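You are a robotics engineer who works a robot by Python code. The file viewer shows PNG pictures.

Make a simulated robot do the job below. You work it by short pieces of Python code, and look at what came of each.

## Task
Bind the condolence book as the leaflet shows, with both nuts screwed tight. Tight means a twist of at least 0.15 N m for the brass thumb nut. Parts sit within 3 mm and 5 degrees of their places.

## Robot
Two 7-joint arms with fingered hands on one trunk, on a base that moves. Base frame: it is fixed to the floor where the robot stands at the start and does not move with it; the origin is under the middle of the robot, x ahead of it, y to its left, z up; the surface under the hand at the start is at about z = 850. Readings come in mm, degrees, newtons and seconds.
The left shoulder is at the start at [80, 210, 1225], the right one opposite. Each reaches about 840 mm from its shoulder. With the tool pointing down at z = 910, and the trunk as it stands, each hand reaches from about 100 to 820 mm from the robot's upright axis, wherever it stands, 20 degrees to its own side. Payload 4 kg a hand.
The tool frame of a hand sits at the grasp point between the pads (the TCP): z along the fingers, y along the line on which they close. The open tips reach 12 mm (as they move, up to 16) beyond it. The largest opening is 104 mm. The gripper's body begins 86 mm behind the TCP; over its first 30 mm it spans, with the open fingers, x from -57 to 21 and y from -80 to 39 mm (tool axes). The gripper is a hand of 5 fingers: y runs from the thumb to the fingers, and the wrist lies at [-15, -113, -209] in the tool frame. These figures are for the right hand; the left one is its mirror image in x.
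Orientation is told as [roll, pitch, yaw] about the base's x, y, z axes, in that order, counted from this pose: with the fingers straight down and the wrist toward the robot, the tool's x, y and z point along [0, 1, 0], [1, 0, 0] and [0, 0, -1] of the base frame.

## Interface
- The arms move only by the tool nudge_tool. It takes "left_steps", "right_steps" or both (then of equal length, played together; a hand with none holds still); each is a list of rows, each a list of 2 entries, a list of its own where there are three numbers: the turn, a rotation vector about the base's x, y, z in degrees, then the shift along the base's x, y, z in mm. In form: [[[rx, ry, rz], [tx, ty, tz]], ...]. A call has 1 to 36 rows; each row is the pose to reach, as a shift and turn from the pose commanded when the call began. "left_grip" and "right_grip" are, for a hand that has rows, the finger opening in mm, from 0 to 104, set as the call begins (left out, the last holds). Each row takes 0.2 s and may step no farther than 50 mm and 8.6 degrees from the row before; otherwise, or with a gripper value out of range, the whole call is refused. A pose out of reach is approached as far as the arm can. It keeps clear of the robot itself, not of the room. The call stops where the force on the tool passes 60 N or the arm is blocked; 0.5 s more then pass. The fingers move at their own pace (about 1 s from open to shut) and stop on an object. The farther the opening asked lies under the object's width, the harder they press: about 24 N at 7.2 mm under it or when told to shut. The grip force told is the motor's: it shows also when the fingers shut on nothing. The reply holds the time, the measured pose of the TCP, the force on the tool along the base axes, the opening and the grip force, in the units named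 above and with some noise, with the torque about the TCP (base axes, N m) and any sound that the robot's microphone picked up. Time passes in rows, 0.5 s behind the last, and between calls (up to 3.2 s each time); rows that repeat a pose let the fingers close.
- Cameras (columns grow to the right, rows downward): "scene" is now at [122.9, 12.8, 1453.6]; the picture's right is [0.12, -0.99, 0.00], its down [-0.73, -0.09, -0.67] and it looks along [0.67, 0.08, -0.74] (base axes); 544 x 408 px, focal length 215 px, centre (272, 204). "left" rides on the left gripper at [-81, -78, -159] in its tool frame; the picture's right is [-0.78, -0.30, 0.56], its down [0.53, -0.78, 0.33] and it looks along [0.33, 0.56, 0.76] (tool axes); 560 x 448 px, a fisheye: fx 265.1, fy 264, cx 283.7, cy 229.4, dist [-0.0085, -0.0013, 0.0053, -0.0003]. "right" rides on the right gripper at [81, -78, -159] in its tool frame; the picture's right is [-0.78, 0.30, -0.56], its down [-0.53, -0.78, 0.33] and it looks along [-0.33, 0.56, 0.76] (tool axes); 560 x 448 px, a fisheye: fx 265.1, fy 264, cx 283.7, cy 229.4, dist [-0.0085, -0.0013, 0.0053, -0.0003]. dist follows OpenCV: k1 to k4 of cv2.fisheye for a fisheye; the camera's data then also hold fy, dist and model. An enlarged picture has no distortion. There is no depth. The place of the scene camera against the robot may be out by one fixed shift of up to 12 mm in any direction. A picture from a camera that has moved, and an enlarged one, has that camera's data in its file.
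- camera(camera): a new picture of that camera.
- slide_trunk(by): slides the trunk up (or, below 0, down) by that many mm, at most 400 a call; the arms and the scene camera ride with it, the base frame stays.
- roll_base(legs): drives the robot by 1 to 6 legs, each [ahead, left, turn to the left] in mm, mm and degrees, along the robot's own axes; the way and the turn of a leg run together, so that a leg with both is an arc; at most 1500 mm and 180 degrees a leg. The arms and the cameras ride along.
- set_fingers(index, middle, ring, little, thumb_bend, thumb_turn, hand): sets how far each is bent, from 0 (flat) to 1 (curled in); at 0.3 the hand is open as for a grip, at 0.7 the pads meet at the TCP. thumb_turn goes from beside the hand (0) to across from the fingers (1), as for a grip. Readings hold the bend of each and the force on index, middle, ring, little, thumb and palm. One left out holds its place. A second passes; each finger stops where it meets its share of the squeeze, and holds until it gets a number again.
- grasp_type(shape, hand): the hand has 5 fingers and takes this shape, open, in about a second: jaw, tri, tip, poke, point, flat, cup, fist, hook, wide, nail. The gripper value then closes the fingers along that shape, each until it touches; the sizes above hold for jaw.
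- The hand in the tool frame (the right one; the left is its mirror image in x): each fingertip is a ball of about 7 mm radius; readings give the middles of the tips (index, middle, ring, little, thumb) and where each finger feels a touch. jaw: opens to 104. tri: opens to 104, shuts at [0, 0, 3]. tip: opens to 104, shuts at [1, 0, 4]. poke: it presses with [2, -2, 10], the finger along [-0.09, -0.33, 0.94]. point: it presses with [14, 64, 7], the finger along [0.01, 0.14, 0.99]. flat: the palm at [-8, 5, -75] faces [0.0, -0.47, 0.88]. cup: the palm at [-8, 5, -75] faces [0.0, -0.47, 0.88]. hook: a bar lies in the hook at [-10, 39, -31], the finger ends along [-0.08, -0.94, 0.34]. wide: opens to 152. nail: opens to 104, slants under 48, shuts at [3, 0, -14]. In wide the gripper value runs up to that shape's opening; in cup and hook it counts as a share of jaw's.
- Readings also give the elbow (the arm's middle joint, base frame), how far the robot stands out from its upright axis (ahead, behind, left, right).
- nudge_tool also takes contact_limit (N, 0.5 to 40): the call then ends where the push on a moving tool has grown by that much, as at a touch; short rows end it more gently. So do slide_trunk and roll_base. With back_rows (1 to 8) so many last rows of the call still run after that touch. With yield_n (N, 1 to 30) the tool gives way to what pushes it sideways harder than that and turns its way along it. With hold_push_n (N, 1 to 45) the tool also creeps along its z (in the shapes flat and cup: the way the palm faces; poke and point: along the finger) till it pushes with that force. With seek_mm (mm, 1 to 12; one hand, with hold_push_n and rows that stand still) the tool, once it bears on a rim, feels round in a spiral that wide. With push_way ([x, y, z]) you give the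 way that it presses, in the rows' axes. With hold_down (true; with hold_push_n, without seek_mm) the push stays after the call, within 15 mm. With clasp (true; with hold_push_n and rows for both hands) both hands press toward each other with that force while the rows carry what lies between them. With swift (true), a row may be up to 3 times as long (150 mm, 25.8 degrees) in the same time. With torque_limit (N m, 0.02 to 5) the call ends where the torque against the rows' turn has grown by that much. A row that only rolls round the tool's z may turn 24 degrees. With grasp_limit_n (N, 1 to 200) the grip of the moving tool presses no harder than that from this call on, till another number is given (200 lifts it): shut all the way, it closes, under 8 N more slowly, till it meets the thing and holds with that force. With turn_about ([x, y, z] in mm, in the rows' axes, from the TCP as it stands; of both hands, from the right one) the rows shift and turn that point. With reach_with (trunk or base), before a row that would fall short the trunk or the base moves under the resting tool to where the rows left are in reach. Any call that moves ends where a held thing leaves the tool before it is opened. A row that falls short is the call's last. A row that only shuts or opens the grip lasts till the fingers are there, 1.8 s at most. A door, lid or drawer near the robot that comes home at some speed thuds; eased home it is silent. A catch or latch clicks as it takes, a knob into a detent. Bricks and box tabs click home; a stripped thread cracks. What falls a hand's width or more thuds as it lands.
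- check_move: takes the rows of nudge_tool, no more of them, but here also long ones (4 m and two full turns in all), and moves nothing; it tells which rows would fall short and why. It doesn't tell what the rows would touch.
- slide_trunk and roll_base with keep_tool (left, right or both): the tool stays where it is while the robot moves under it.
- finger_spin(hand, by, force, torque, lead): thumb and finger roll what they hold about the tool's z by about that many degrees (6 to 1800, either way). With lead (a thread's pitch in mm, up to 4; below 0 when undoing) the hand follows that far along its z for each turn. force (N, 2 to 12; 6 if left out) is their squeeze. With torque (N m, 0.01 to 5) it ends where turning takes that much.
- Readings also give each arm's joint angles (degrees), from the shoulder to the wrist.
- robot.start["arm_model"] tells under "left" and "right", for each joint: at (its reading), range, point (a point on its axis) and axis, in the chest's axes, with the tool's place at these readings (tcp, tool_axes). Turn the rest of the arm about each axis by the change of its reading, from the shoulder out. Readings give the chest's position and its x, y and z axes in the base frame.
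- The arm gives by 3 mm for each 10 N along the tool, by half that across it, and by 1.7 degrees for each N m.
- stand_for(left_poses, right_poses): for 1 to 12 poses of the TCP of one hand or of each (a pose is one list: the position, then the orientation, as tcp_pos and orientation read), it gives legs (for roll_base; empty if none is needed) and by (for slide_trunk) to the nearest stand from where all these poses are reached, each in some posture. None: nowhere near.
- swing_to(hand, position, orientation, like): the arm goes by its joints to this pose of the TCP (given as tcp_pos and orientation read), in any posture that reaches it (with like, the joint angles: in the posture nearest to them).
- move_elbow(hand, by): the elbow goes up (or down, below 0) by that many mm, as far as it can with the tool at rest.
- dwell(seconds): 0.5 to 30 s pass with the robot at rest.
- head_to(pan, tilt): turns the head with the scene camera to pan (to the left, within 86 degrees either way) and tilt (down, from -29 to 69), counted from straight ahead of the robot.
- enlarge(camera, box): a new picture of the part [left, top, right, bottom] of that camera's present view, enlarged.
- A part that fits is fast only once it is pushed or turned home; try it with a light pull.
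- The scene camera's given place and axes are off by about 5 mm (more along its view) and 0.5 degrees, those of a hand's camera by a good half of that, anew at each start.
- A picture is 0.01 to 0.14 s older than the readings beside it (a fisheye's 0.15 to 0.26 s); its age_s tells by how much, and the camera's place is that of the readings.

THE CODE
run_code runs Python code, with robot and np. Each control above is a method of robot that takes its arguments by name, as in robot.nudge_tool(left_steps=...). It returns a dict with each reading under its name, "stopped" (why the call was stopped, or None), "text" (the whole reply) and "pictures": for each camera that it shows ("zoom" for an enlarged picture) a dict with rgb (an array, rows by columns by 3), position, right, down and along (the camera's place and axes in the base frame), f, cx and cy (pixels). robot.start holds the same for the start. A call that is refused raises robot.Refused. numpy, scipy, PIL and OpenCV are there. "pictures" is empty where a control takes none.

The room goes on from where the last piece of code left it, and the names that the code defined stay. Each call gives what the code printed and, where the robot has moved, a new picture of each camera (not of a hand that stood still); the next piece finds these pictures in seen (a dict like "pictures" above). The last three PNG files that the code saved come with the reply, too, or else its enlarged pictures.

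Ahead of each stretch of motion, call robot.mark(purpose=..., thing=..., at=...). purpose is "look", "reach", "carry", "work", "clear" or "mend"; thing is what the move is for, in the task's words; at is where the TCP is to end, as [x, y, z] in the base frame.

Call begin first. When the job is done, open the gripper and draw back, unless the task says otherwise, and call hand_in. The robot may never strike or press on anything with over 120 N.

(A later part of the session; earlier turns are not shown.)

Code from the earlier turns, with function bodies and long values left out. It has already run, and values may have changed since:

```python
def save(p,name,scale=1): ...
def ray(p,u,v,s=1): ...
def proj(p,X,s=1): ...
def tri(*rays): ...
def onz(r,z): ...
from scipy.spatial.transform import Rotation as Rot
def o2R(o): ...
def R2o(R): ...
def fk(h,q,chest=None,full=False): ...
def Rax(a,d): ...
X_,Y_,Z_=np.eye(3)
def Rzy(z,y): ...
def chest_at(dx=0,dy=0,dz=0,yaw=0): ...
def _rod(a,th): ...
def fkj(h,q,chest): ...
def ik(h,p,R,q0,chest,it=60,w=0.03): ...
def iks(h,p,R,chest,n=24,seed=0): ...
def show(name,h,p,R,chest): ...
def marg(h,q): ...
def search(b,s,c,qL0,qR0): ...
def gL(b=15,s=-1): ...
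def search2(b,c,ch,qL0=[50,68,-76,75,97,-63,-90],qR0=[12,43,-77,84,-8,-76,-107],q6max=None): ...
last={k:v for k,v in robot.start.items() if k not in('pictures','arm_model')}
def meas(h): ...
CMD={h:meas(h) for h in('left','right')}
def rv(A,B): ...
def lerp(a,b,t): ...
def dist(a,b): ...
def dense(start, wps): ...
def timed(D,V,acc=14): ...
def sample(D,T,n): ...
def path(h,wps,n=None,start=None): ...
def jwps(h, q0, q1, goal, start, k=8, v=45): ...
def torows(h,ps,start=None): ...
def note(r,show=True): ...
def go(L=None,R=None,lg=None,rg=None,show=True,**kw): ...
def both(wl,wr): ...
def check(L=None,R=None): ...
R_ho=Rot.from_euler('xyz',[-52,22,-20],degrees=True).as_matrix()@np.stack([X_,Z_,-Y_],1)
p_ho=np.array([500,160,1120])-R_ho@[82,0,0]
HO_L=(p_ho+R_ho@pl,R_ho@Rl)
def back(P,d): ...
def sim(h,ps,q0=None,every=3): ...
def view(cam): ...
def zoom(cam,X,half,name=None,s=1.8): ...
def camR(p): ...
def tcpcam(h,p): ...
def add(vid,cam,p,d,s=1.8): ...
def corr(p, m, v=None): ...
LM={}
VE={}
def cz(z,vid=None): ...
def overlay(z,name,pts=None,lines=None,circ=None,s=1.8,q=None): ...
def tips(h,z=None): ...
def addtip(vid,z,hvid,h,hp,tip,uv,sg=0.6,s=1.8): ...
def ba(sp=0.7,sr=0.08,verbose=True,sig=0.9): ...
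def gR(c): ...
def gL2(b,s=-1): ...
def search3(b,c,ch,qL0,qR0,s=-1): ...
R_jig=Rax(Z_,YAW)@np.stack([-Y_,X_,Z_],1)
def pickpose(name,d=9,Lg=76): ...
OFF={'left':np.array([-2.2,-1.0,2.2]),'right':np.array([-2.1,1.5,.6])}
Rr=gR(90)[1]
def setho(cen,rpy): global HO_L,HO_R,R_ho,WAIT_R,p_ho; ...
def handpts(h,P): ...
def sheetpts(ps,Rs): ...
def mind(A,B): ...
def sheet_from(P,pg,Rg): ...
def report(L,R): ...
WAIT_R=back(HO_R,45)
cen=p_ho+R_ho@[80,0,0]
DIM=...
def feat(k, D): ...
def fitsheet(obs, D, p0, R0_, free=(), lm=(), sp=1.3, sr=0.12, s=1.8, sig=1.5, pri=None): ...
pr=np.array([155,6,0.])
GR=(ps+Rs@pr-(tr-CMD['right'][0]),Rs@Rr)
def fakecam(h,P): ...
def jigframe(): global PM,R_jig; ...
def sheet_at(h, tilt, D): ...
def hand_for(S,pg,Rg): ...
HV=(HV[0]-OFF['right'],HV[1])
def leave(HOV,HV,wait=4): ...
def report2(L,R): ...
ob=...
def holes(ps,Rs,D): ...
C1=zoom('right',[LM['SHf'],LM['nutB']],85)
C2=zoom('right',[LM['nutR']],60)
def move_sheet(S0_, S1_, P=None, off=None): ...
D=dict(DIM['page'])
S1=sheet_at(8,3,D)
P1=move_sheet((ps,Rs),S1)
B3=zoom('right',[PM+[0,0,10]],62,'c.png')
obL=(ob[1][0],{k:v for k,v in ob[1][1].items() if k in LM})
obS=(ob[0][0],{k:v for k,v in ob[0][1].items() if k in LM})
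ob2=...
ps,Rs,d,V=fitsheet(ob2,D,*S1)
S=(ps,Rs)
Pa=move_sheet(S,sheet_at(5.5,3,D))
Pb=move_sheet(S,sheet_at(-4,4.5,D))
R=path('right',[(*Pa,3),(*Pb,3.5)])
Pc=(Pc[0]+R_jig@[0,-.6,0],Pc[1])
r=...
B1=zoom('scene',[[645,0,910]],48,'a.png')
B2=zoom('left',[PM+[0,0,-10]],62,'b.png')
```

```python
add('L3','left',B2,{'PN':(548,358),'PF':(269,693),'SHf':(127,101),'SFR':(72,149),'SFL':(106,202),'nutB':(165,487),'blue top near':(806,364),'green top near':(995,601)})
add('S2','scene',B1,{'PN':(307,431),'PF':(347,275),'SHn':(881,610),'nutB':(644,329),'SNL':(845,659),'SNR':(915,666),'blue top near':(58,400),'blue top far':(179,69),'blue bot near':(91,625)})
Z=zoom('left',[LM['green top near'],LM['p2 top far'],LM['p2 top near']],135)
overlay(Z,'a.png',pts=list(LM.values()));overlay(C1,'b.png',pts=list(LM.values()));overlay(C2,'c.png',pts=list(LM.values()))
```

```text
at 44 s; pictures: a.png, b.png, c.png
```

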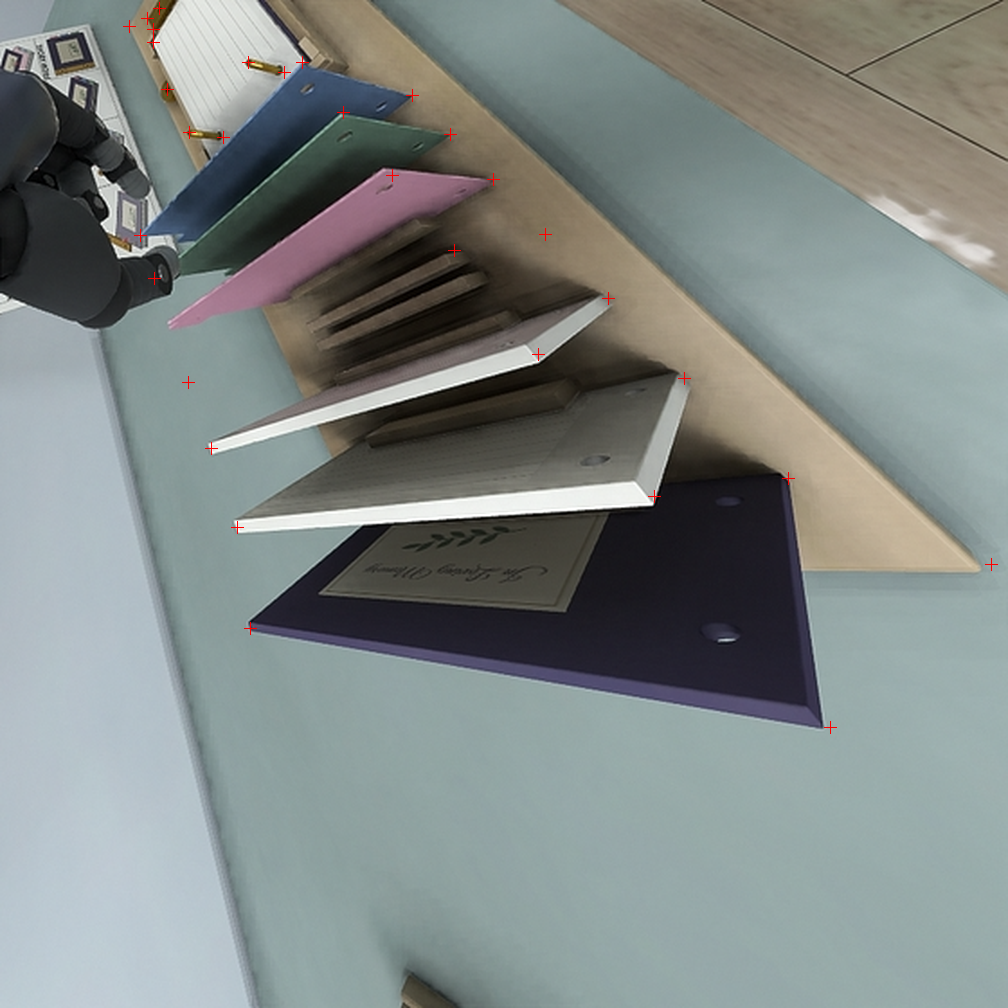

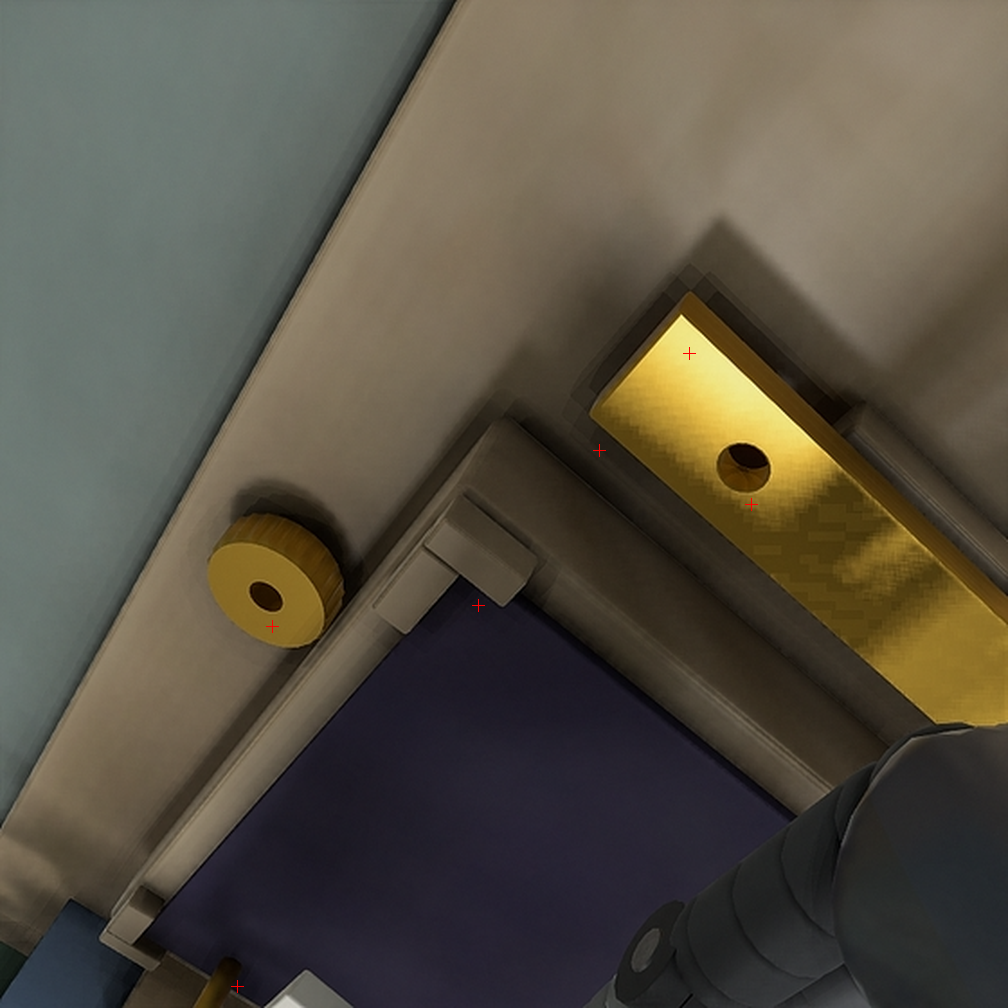

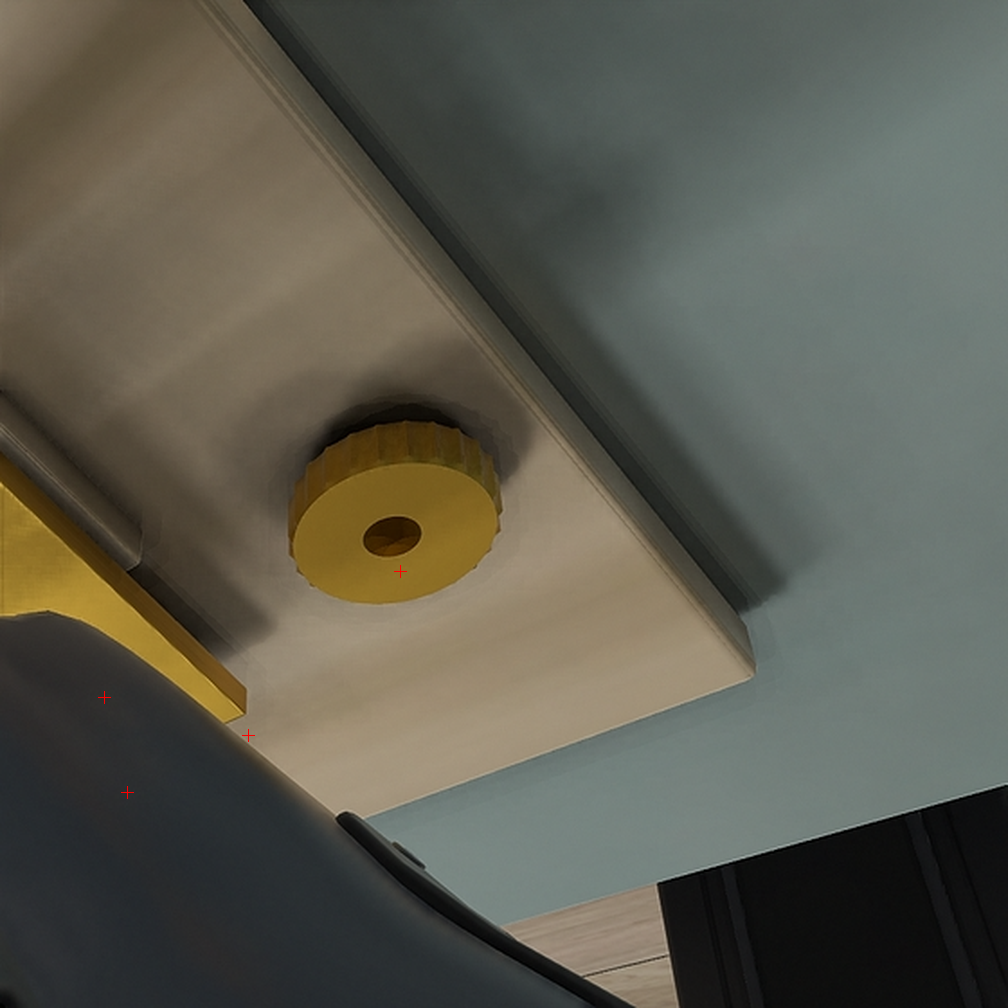

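```python
add('R3','right',C1,{'nutB':(266,596),'SHf':(743,467),'SFR':(682,314),'SFL':(593,415),'PFb':(229,963)})
add('R3','right',C2,{'nutR':(392,536),'SNR':(246,713)})
add('R3','right',ob[2][0],{'PF':(396,201),'blue top near':(699,790),'green top near':(636,792)})
add('L3','left',Z,{'p2 top near':(533,354),'p2 top far':(211,448),'p1 top near':(645,494),'p1 top far':(237,526),'cover top near':(814,716),'cover top far':(250,626),'green bot near':(448,135),'blue bot near':(411,96),'blue top far':(145,233)})
ba(sp=1.6,sr=0.1)
for k in('PN','PF','green top near','green top far','blue top near','p2 top near','p1 top near','cover top near'):print(k,LM[k])
tl=tcpcam('left',Z)[0]+VE['L3'][:3];print('left true-cmd',tl-CMD['left'][0]);print('R3 true-cmd',tcpcam('right',C1)[0]+VE['R3'][:3]-HV[0])
```

```text
rms px 0.5808312497419231 cost 88.64668906913991 [('L0', 'CFR', array([-4.2, -0. ])), ('R0', 'SNR', array([-0.1,  3.1])), ('L3', 'blue top far', array([-2.3,  1.2]))]
tips [-0.45  0.45  1.07 -0.68 -0.63 -0.65  0.44  0.71  1.43 -0.71 -1.89  0.02 -0.62  0.72  0.81  0.7 ]
left [ 0.37 -0.05 -0.42  0.43  0.23  0.23]
right [ 0.78 -0.77  2.54 -0.34  0.11 -0.3 ]
scene [-3.26 -9.03 -4.35  0.22 -0.47  0.24]
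L0 [ 0.62  1.11 -0.17 -0.04 -0.04 -0.03]
L1 [ 0.47 -1.07 -2.16  0.04  0.02 -0.12]
L2 [-0.19 -0.09 -2.1  -0.02 -0.    0.06]
L3 [-0.46  0.27  0.07  0.   -0.02  0.04]
R0 [-0.11 -1.07  1.28 -0.02  0.02  0.03]
R1 [ 1.53 -0.28 -0.18  0.05  0.03 -0.05]
R2 [ 0.24  0.34  0.31  0.   -0.04  0.03]
R3 [-2.65  0.63  2.73  0.08  0.05  0.05]
S0 [-1.26 -0.2   1.1  -0.02 -0.    0.01]
S1 [ 0.44  0.05 -0.19  0.02 -0.01  0.01]
S2 [ 0.87  0.26 -0.61  0.02  0.   -0.01]
PN [609.88  69.43 927.11]
PF [685.27  64.01 927.32]
green top near [571.   172.02 977.32]
green top far [731.3  160.48 977.79]
blue top near [568.72 140.37 977.42]
p2 top near [577.35 266.55 978.46]
p1 top near [579.31 298.26 978.89]
cover top near [581.25 330.18 983.96]
left true-cmd [-1.09 -1.    2.66]
R3 true-cmd [-5.01  0.28  2.01]
at 44 s; pictures: none, as the robot has not moved
```

```python
jigframe()
OFF['left']=np.array([-1.2,-0.9,2.4]);OFF['right']=np.array([-4,1,1.5])
def pick(name,thing,w,Lg,dy=0):
    G=pickpose(name,d=8.4,Lg=Lg);Gc=(G[0]-OFF['left']+[0,dy,0],G[1])
    robot.mark(purpose='reach',thing=thing,at=[float(x) for x in G[0]])
    r=go(path('left',[(Gc[0]+[0,0,26],Gc[1],16,6),(*Gc,6)]),lg=w,show=False)
    print('down F',r['left_contact_force'],r['left_finger forces'],r.get('left_touch'),r['left_width'],meas('left')[0]-Gc[0])
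    if r['stopped'] or np.linalg.norm(r['left_contact_force'])>3.5: return False
    r=go([CMD['left']],lg=0,show=False);print('shut',r['left_width'],r['left_finger forces'],r['left_fingertips'],r['left_contact_force'])
    return r['left_finger forces'][0]>10
def lift(thing):
    Gc=CMD['left'];Rc=CMD['right']
    wl=[(Gc[0]+[0,0,28],Gc[1],12,5),(Gc[0]+[-45,3,150],Gc[1],40,45),(*HO_L,45)]
    wr=[(Rc[0]+[-20,-5,50],lerp(Rc,WAIT_R,.15)[1],30,30),(*WAIT_R,35)]
    L,R=both(wl,wr)
    robot.mark(purpose='carry',thing=thing,at=[float(x) for x in HO_L[0]])
    return go(L,R,rg=36)
GR0=GR;WAIT_R=back(GR0,42)
if pick('green','green divider',10,82):
    r=lift('green divider');print(r['left_fingertips'])
    A1=zoom('scene',[cen+[-10,0,0]],62,'a.png');A3=zoom('right',[GR0[0]],85,'c.png');A2=zoom('left',[p_ho+R_ho@[0,57,0],p_ho+R_ho@[0,-57,0],p_ho+R_ho@[160,0,0]],100,'b.png')
```

```text
down F [-0.4, 0.4, 0.1] [0.2, 0.0, 0.0, 0.0, 0.2, 0.0] None 8.7 [ 0.03 -1.77  1.28]
shut 1.7 [21.4, 0.1, 0.1, 0.0, 21.0, 0.1] [[-1.8, 5.2, 3.2], [7.8, -4.5, -53.3], [24.7, -6.8, -61.6], [35.7, -6.5, -67.4], [-0.9, -5.0, 2.0]] [0.0, -1.7, 0.6]
left [ 463.1   33.7 1127.7] err [-0.05 -0.04  2.16] [-0.05 -0.05 -0.23] F [-0.5, -1.3, 0.1] M [0.01, 0.01, -0.02] w 1.1 23.8 ff [21.2, 0.0, 0.0, 0.0, 21.3, 0.0] q [  19.   58.  -30.   65.  118. -106.  -84.]
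right [ 521.7  -72.1 1096.4] err [-1.85 -0.2  -0.99] [ 0.08 -0.09 -0.36] F [-0.3, -0.4, 0.3] M [0.02, 0.02, 0.03] w 33.3 0.1 ff [0.0, 0.1, 0.0, 0.0, 0.0, 0.0] q [  20.   56.  -21.   57.   90. -106.   44.]
t 50.3 [4.1, -0.0, 1224.2] {'left_touch': [[-0.9, 1.0, 2.2], None, None, None, [-1.2, -0.3, 1.8]], "left joints allow a turn about the tool's z of": [80.0, -270.0], "right joints allow a turn about the tool's z of": [50.0, -90.0]}
[[-1.8, 5.2, 3.2], [8.6, -2.9, -58.7], [25.0, -4.1, -65.5], [37.4, -6.4, -70.0], [0.3, -4.7, 1.2]]
at 50 s; pictures: scene, right, left, a.png, c.png, b.png
```

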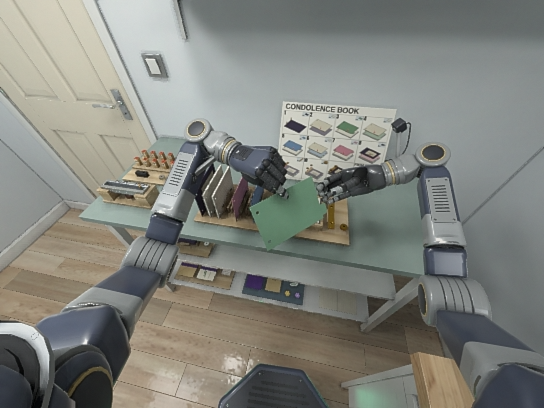

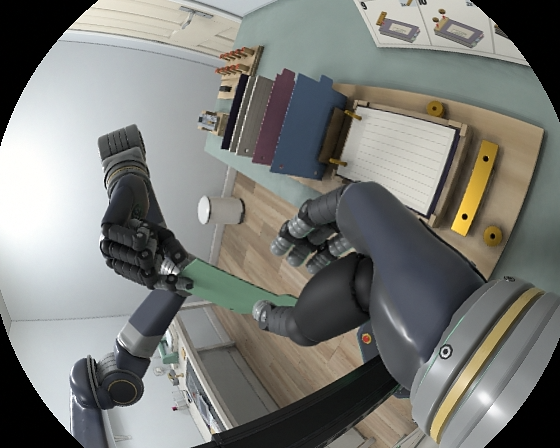

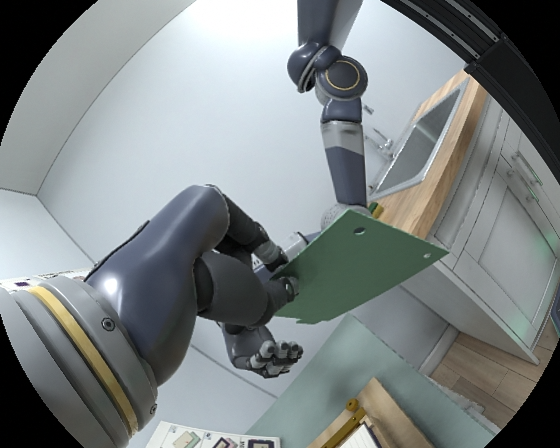

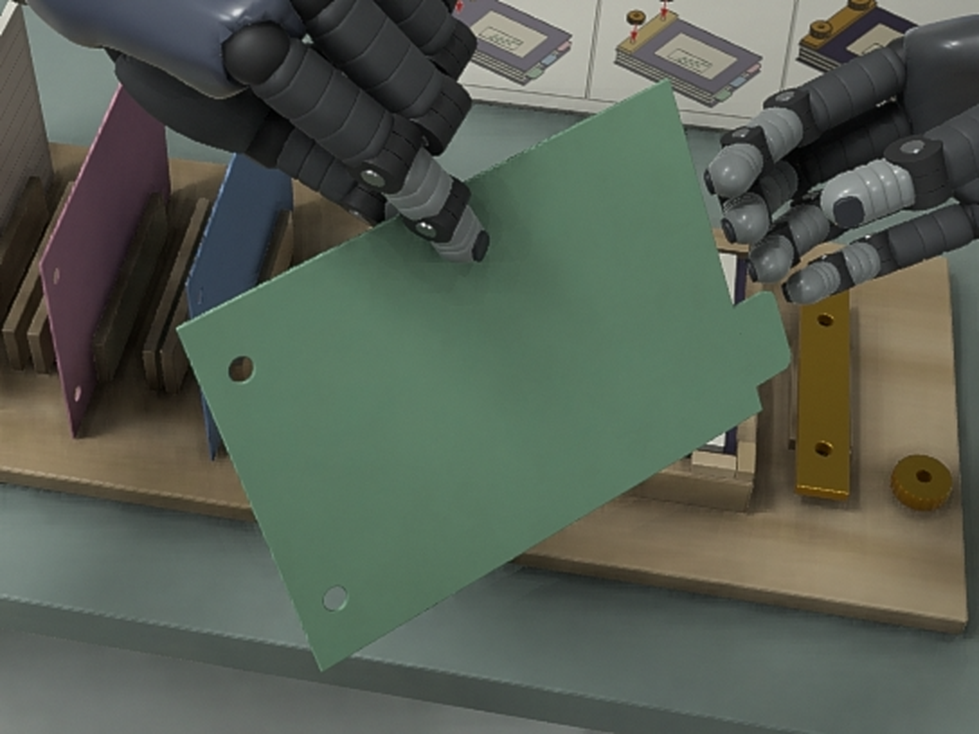

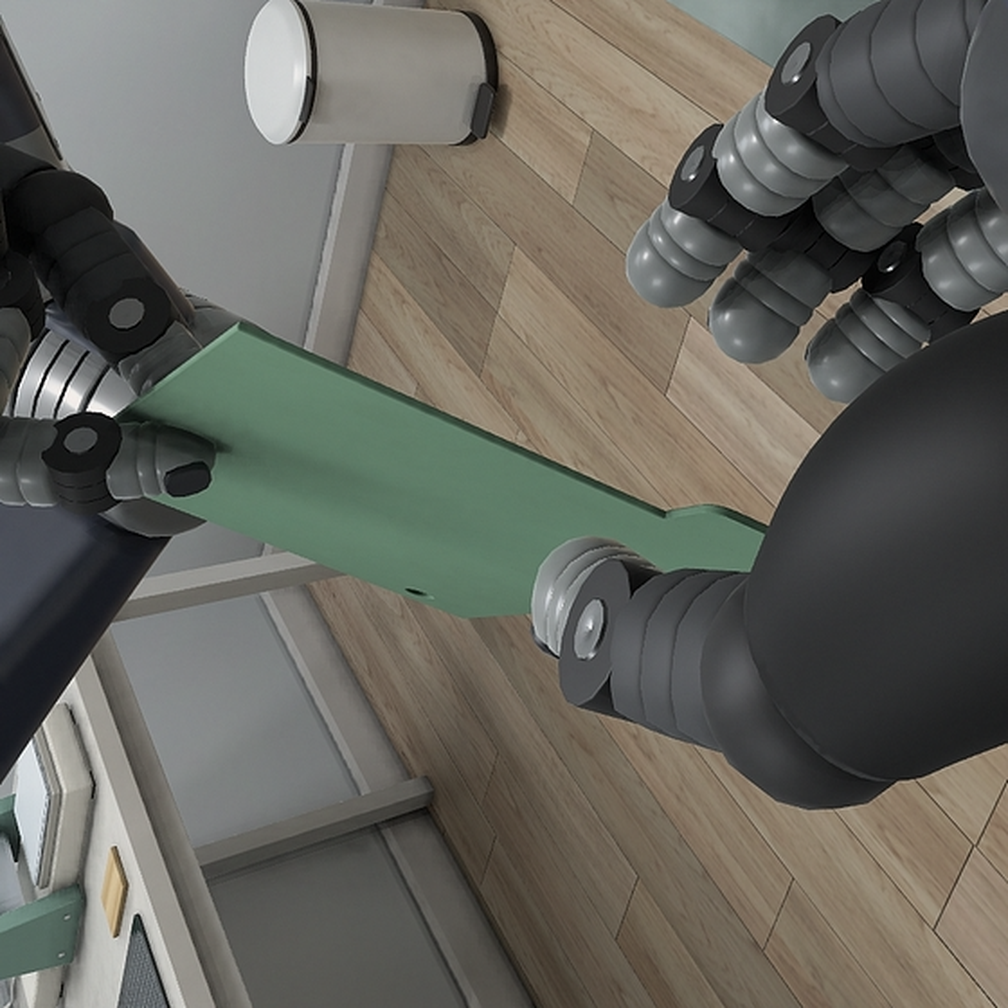

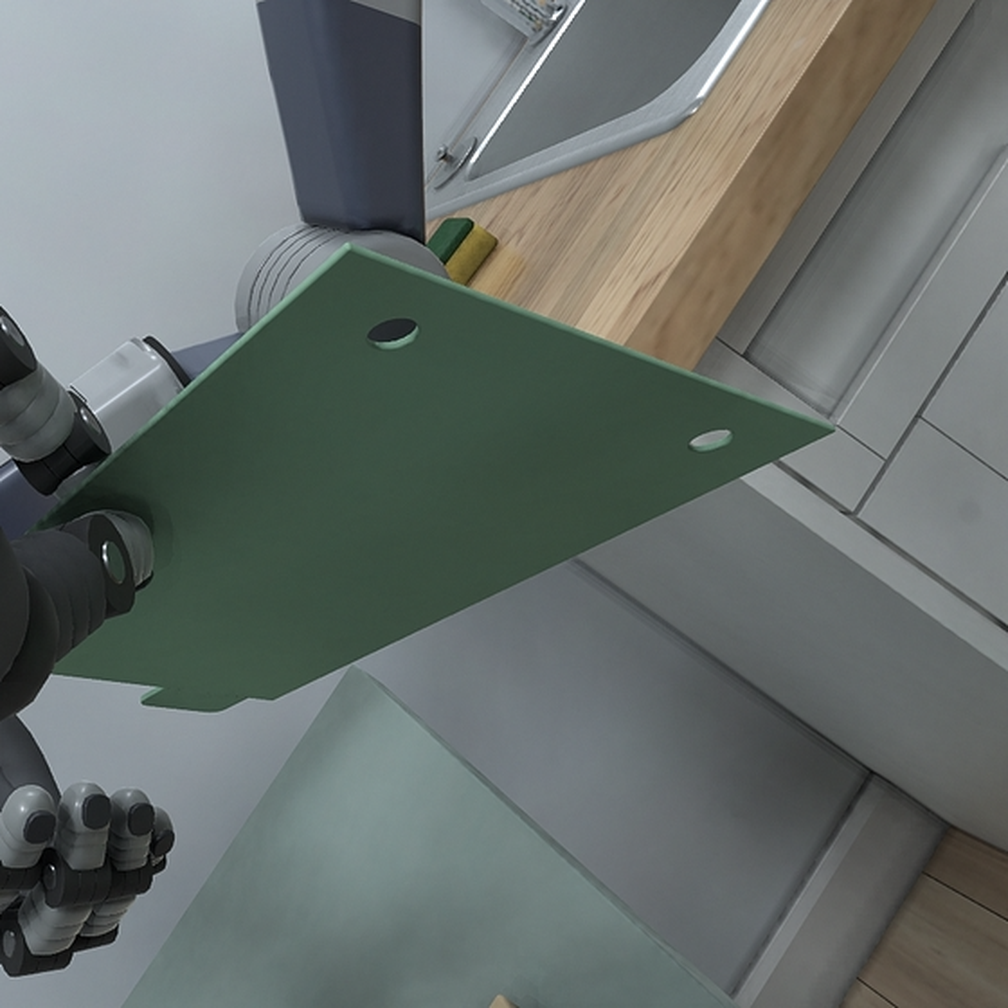

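```python
D=dict(DIM['div'],t=1.6)
ob=[(A1,{'stu':(178,329),'ftu':(668,81),'fbu':(762,409),'sbu':(322,671),'htu':(242,369),'hbu':(335,598),'SHn':(824,448),'SHf':(826,319),'nutR':(924,476)}),
    (A2,{'std':(351,250),'sbd':(835,431),'fbd':(274,699),'htd':(393,334),'hbd':(711,440)}),
    (A3,{'ftu':(238,329),'sbu':(467,617),'hbu':(419,593)})]
ps,Rs,d,V=fitsheet(ob,D,p_ho,R_ho,free=('Ls','W','hL'))
print(R_ho.T@rv(Rs,R_ho),'grasp pt in sheet',Rs.T@(CMD['left'][0]-ps))
print('right true-cmd',tcpcam('right',A3)[0]+V['right'][:3]-CMD['right'][0])
def take(S,D,thing,Tg=6):
    global pr
    pr=np.array([D['Ls']-7,Tg,0.]);GR=(S[0]+S[1]@pr-np.array([-2.8,0,0]),S[1]@Rr);print('GR',GR[0],'vs first',GR0[0].round(1),rv(GR[1],GR0[1]))
    robot.mark(purpose='reach',thing=thing,at=[float(x) for x in GR[0]])
    r=go(None,path('right',[(*back(GR,22),25,10),(*GR,12)]),show=False)
    r=go(None,[CMD['right']],rg=0,show=False);print(r['right_width'],r['right_finger forces'],r['right_fingertips'],r['right_contact_force'],r['left_contact_force'])
    return r['right_finger forces'][4]>10
ok=take((ps,Rs),D,'green divider')
z=zoom('left',[GR0[0]],55,'a.png')
```

```text
rms 0.81 [] {'Ls': np.float64(161.78), 'W': np.float64(112.7), 'hL': np.float64(11.73)}
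   left [-0.53 -0.73 -0.4  -0.02  0.05  0.01]
   right [-0.19  0.86  0.2   0.05 -0.   -0.07]
   scene [ 0.23  0.04 -0.31  0.02  0.    0.02]
[12.59 -6.49  0.27] grasp pt in sheet [82.42 45.12 -2.76]
right true-cmd [-3.58 -0.03  0.2 ]
GR [ 495.5   -37.91 1098.34] vs first [ 495.8  -40.4 1095.9] [ 1.94 -5.46 -2.17]
0.0 [3.0, 0.7, 0.9, 0.0, 4.4, 0.0] [[6.2, 4.1, 5.4], [-10.6, 5.3, 3.5], [-27.4, 4.2, 1.3], [-43.0, 3.5, -12.6], [1.1, -9.3, 3.5]] [0.0, 0.8, -0.9] [-0.2, -0.5, -0.8]
at 53 s; pictures: scene, right, a.png
```

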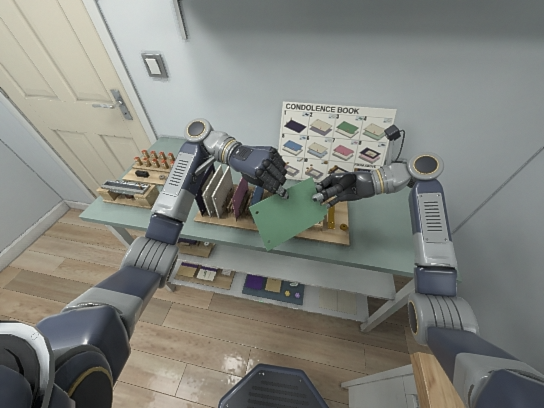

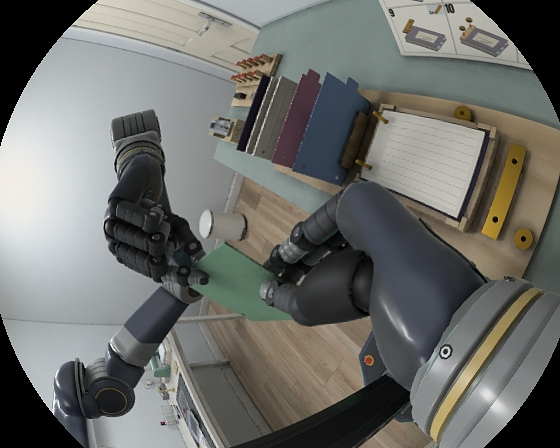

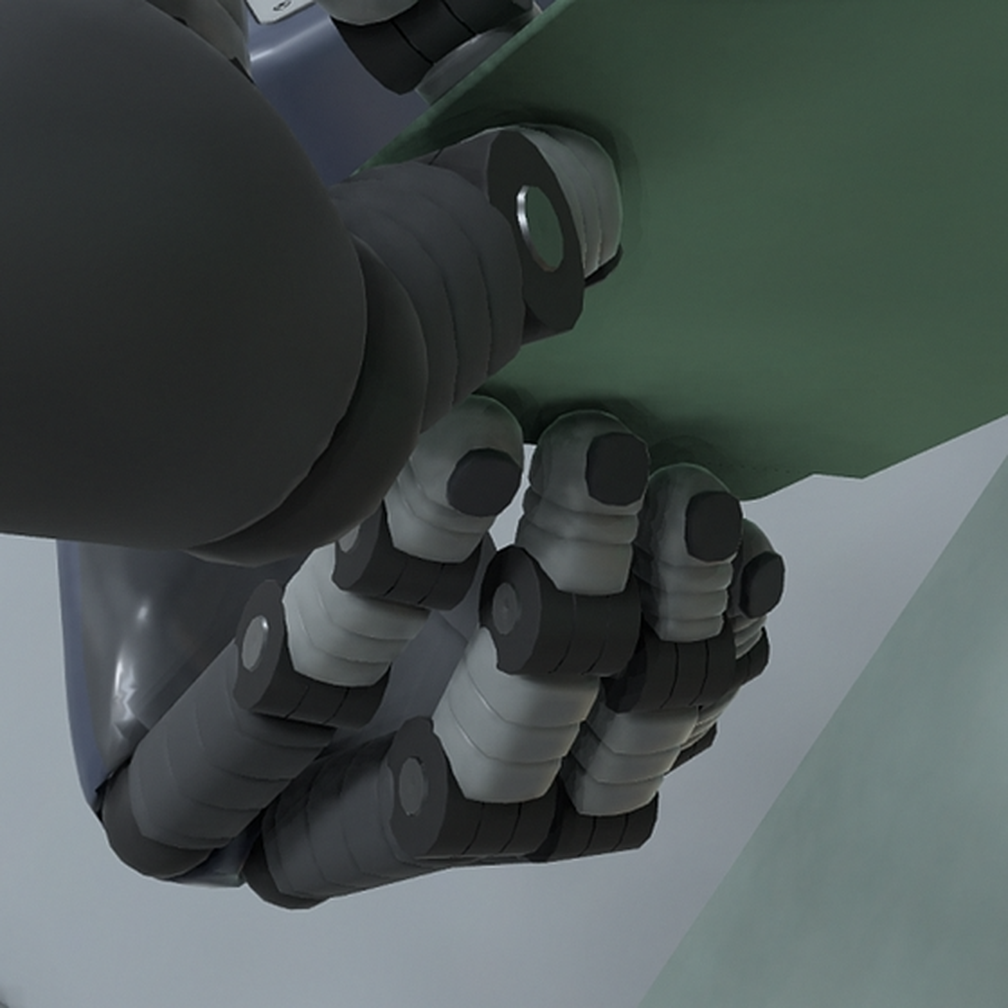

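```python
print(last['right_grip_force']);r=note(robot.dwell(seconds=0.5));print(r['right_fingertips'])
```

```text
24.0
left [ 463.    32.6 1128. ] err [-0.15 -1.14  2.46] [-0.05 -0.05 -0.13] F [0.8, -1.4, -0.1] M [0.01, 0.03, 0.03] w 1.4 23.8 ff [21.6, 0.0, 0.0, 0.0, 21.2, 0.0] q [  19.   57.  -30.   65.  118. -106.  -83.]
right [ 493.  -38. 1100.] err [-2.5  -0.09  1.66] [-0.08  0.27 -0.25] F [0.2, 0.5, -0.1] M [-0.01, -0.02, -0.07] w 0.0 23.9 ff [14.9, 4.6, 2.9, 0.0, 21.9, 0.0] q [  19.   48.  -20.   72.   88. -101.   47.]
t 53.4 [3.4, 1.1, 1225.9] {'left_mean force': [-0.17, -0.75, -0.3], 'left_touch': [[-2.1, 1.1, 2.4], None, None, None, [-1.5, -0.3, 2.2]], 'right_mean force': [-0.36, 0.84, 0.37], 'right_touch': [[6.8, 0.2, 3.7], [-11.5, -2.1, 3.2], [-27.5, -4.4, 0.7], None, [1.1, -1.9, 1.7]]}
[[6.2, 4.1, 4.8], [-12.3, 3.1, 4.3], [-26.7, 1.1, -0.6], [-43.9, 1.6, -12.2], [1.1, -7.5, 1.5]]
at 53 s; pictures: scene
```

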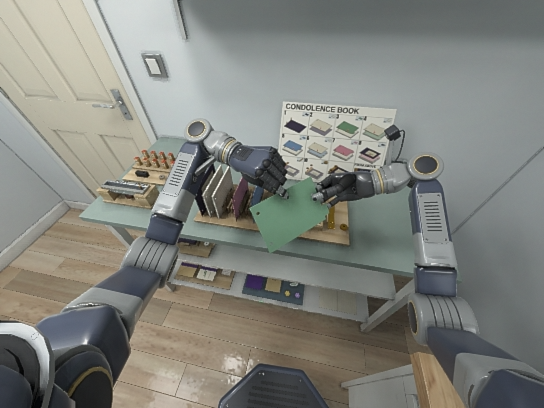

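```python
def carry(D,thing,nxt,hov,inh=(-9,-2,2),h=28,lg=26):
    global HV
    Rg=Rot.from_rotvec(inh,degrees=True).as_matrix().T@Rr
    HV=hand_for(sheet_at(h,3,D),np.array([D['Ls']-7,9,0]),Rg);HV=(HV[0]-OFF['right'],HV[1])
    Gn=pickpose(nxt,d=8.4,Lg=80) if isinstance(nxt,str) else nxt;HOV=(Gn[0]+hov-OFF['left'],Gn[1])
    L,R=leave(HOV,HV)
    robot.mark(purpose='carry',thing=thing,at=[float(x) for x in HV[0]])
    r=go(L,R,lg=lg);print(r['right_fingertips']);return sheet_at(h,3,D)
def look(hz=15,half=50):
    global B1,B2,B3
    B1=zoom('scene',[[645,0,925+hz/2]],48,'a.png');B2=zoom('left',[PM+[0,0,hz/2]],half,'b.png');B3=zoom('right',[PM+[0,0,hz]],66,'c.png')
S=carry(D,'green divider','p2',[0,-15,95]);look(25,45)
```

```text
left [ 658.9  244.8 1064.6] err [ 0.58 -1.65  1.94] [ 0.  -0.  -0.3] F [-0.5, 0.0, -1.6] M [0.04, 0.0, 0.04] w 26.2 0.0 ff [0.1, 0.0, 0.0, 0.0, 0.0, 0.0] q [ 33.  77. -44.  48.  86. -89. -96.]
right [648.7 -77.8 962.9] err [-1.64 -0.64  1.71] [ 0.05 -0.21 -0.02] F [-0.3, -0.4, -0.1] M [-0.01, 0.0, -0.01] w 0.0 24.1 ff [16.8, 3.7, 2.6, 0.0, 23.1, 0.1] q [ 18.  53. -25.  46.  71. -83.  91.]
t 58.3 [3.8, 1.5, 1225.9] {'right_touch': [[6.9, -1.1, 3.6], [-10.7, -1.6, 3.5], [-26.9, -4.5, 0.3], None, [-0.3, -3.1, 3.1]], "left joints allow a turn about the tool's z of": [70.0, -270.0], "right joints allow a turn about the tool's z of": [30.0, -120.0]}
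[[7.8, 2.8, 4.5], [-9.9, 3.4, 3.3], [-26.7, 1.1, -0.6], [-43.9, 1.6, -12.2], [1.1, -7.5, 1.5]]
at 58 s; pictures: scene, right, left, a.png, b.png, c.png
```

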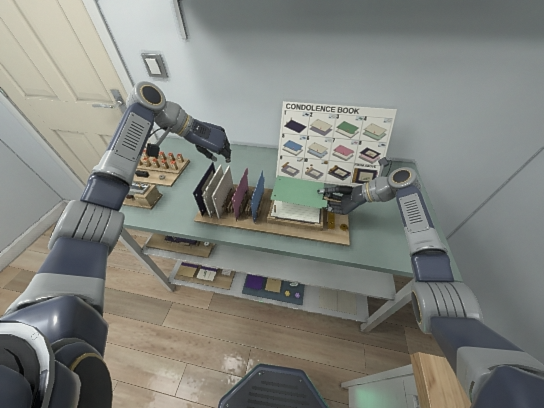

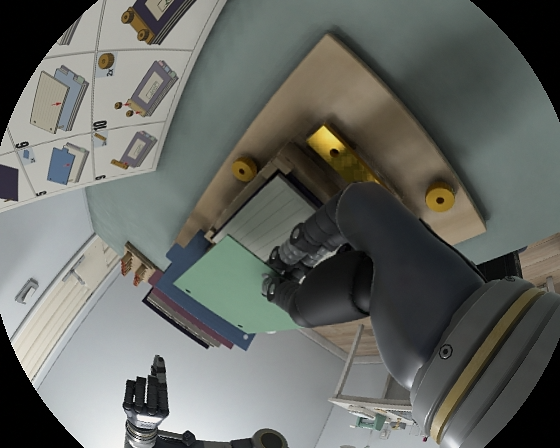

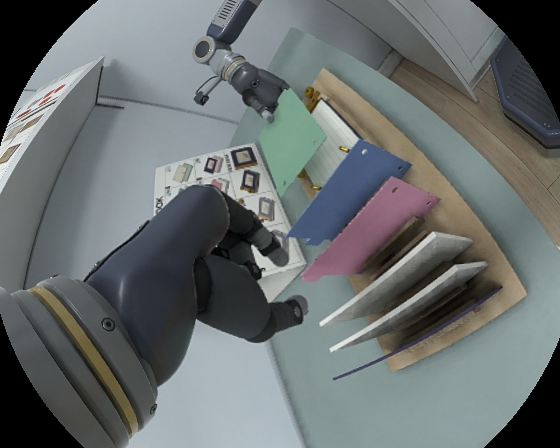

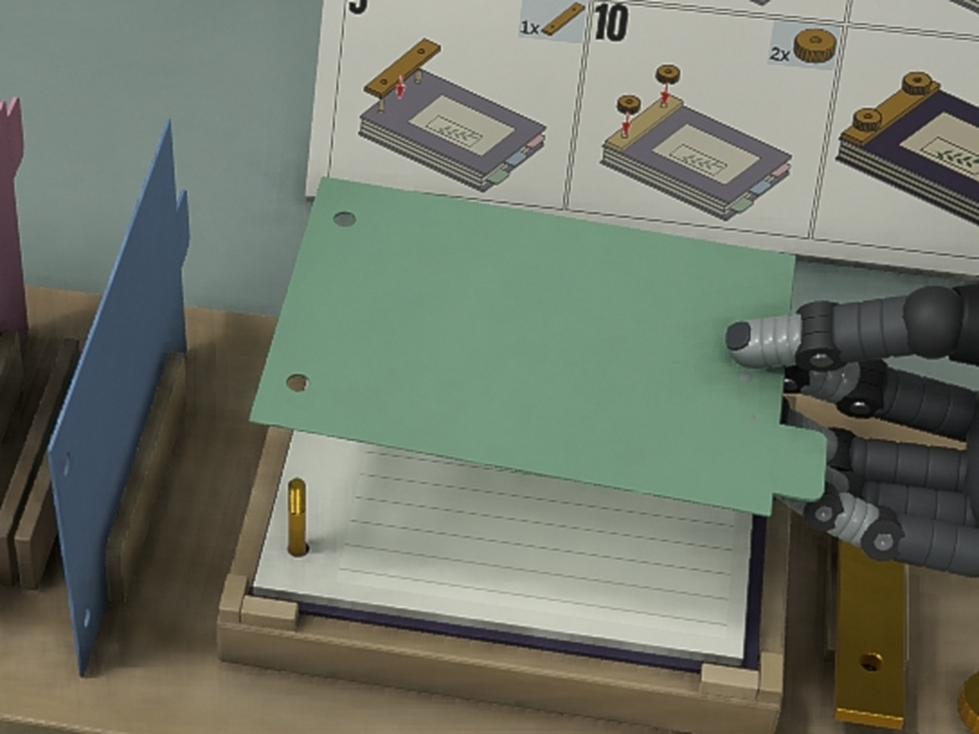

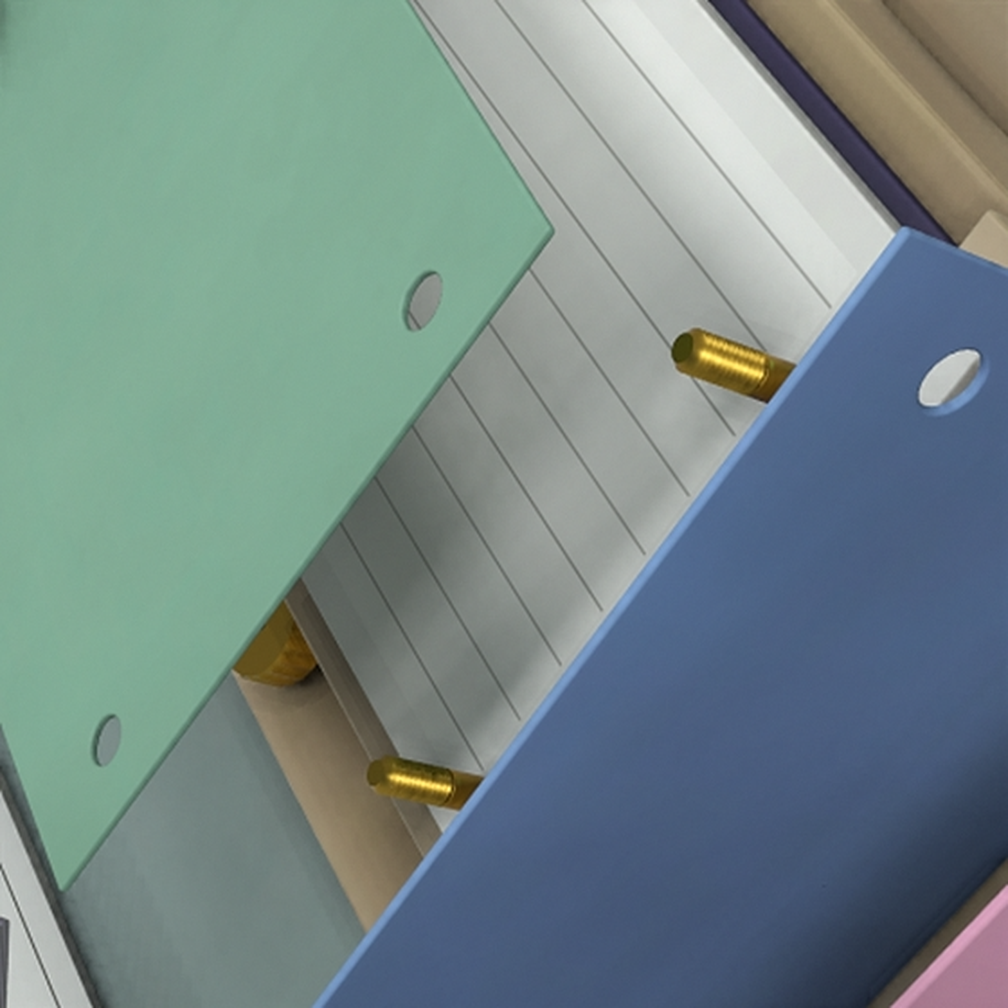

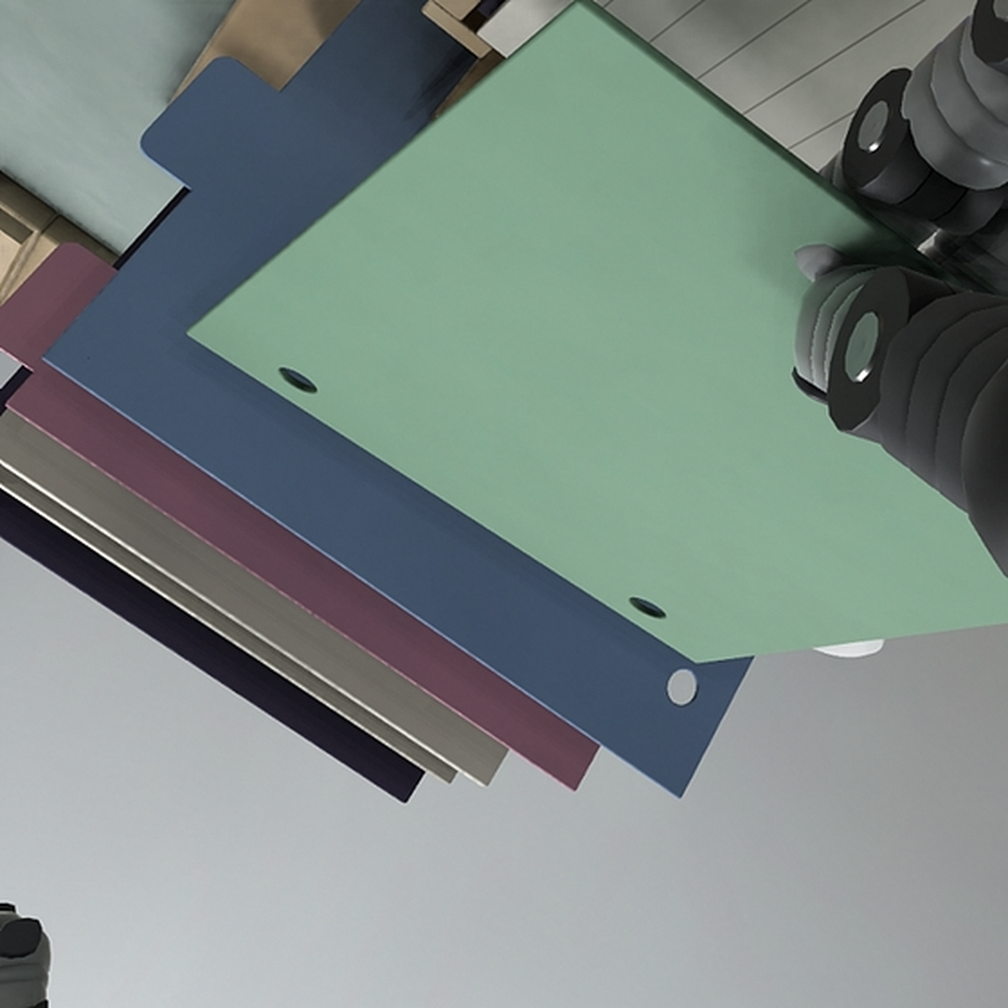

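```python
ob=[(B1,{'stu':(321,177),'ftu':(795,255),'sbu':(250,419),'fbu':(770,513),'htu':(344,219),'hbu':(298,382),'PN':(297,482),'SHn':(872,661),'blue top near':(49,451),'blue top far':(170,119)}),
(B2,{'sbu':(548,230),'stu':(60,890),'hbu':(422,301),'htu':(106,740),'PN':(683,350),'PF':(376,776),'blue top near':(905,230)}),
(B3,{'stu':(187,333),'htu':(298,380),'hbu':(647,607),'sbu':(695,662),'blue top near':(682,796),'blue top far':(43,358)})]
ps,Rs,d,V=fitsheet(ob,D,*S);holes(ps,Rs,D)
print('in hand',Rs.T@(CMD['right'][0]-ps),Rs.T@rv(Rs@Rr,CMD['right'][1]))
print('right true-cmd',tcpcam('right',B3)[0]+V['right'][:3]-CMD['right'][0],'left',tcpcam('left',B2)[0]+V['left'][:3]-CMD['left'][0])
```

```text
rms 1.32 [('right', 'blue top far', [1.8, -5.5])] {}
   left [-0.48 -1.19 -2.66  0.01  0.01  0.14]
   right [-0.91  2.79 -0.02 -0.06  0.09 -0.04]
   scene [ 1.43  0.01 -0.72  0.04  0.04 -0.04]
PN hole - post (L,T,up) [-0.09  5.34 40.35]
PF hole - post (L,T,up) [ 1.69  4.65 43.85]
sheet turn about L,T,N [ 2.86  2.22 -1.31]
in hand [154.31  11.05  -3.08] [-6.23  3.15  0.26]
right true-cmd [-3.81  2.35  0.29] left [-0.43 -3.11  0.24]
at 58 s; pictures: none, as the robot has not moved
```

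```python
def approach(S,D,thing,h=6,tilt=3):
    global S1,P1,obL,obS
    S1=sheet_at(h,tilt,D);P1=move_sheet(S,S1);print(P1[0])
    obL=(ob[1][0],{k:v for k,v in ob[1][1].items() if k in LM});obS=(ob[0][0],{k:v for k,v in ob[0][1].items() if k in LM})
    robot.mark(purpose='carry',thing=thing,at=[float(x) for x in P1[0]])
    r=go(None,path('right',[(*P1,14)]),show=False);print(r['stopped'],r['right_contact_force'],r['right_finger forces'],meas('right')[0]-P1[0])
    global B1,B2
    B1=zoom('scene',[[645,0,925]],48,'a.png');B2=zoom('left',[PM+[0,0,3]],45,'b.png')
approach((ps,Rs),D,'green divider',h=5.5)
```

```text
[648.45 -76.13 937.24]
None [-0.6, 0.7, 0.2] [16.8, 3.7, 2.7, 0.0, 23.0, 0.0] [-1.85 -0.57  0.86]
at 59 s; pictures: scene, right, a.png, b.png
```

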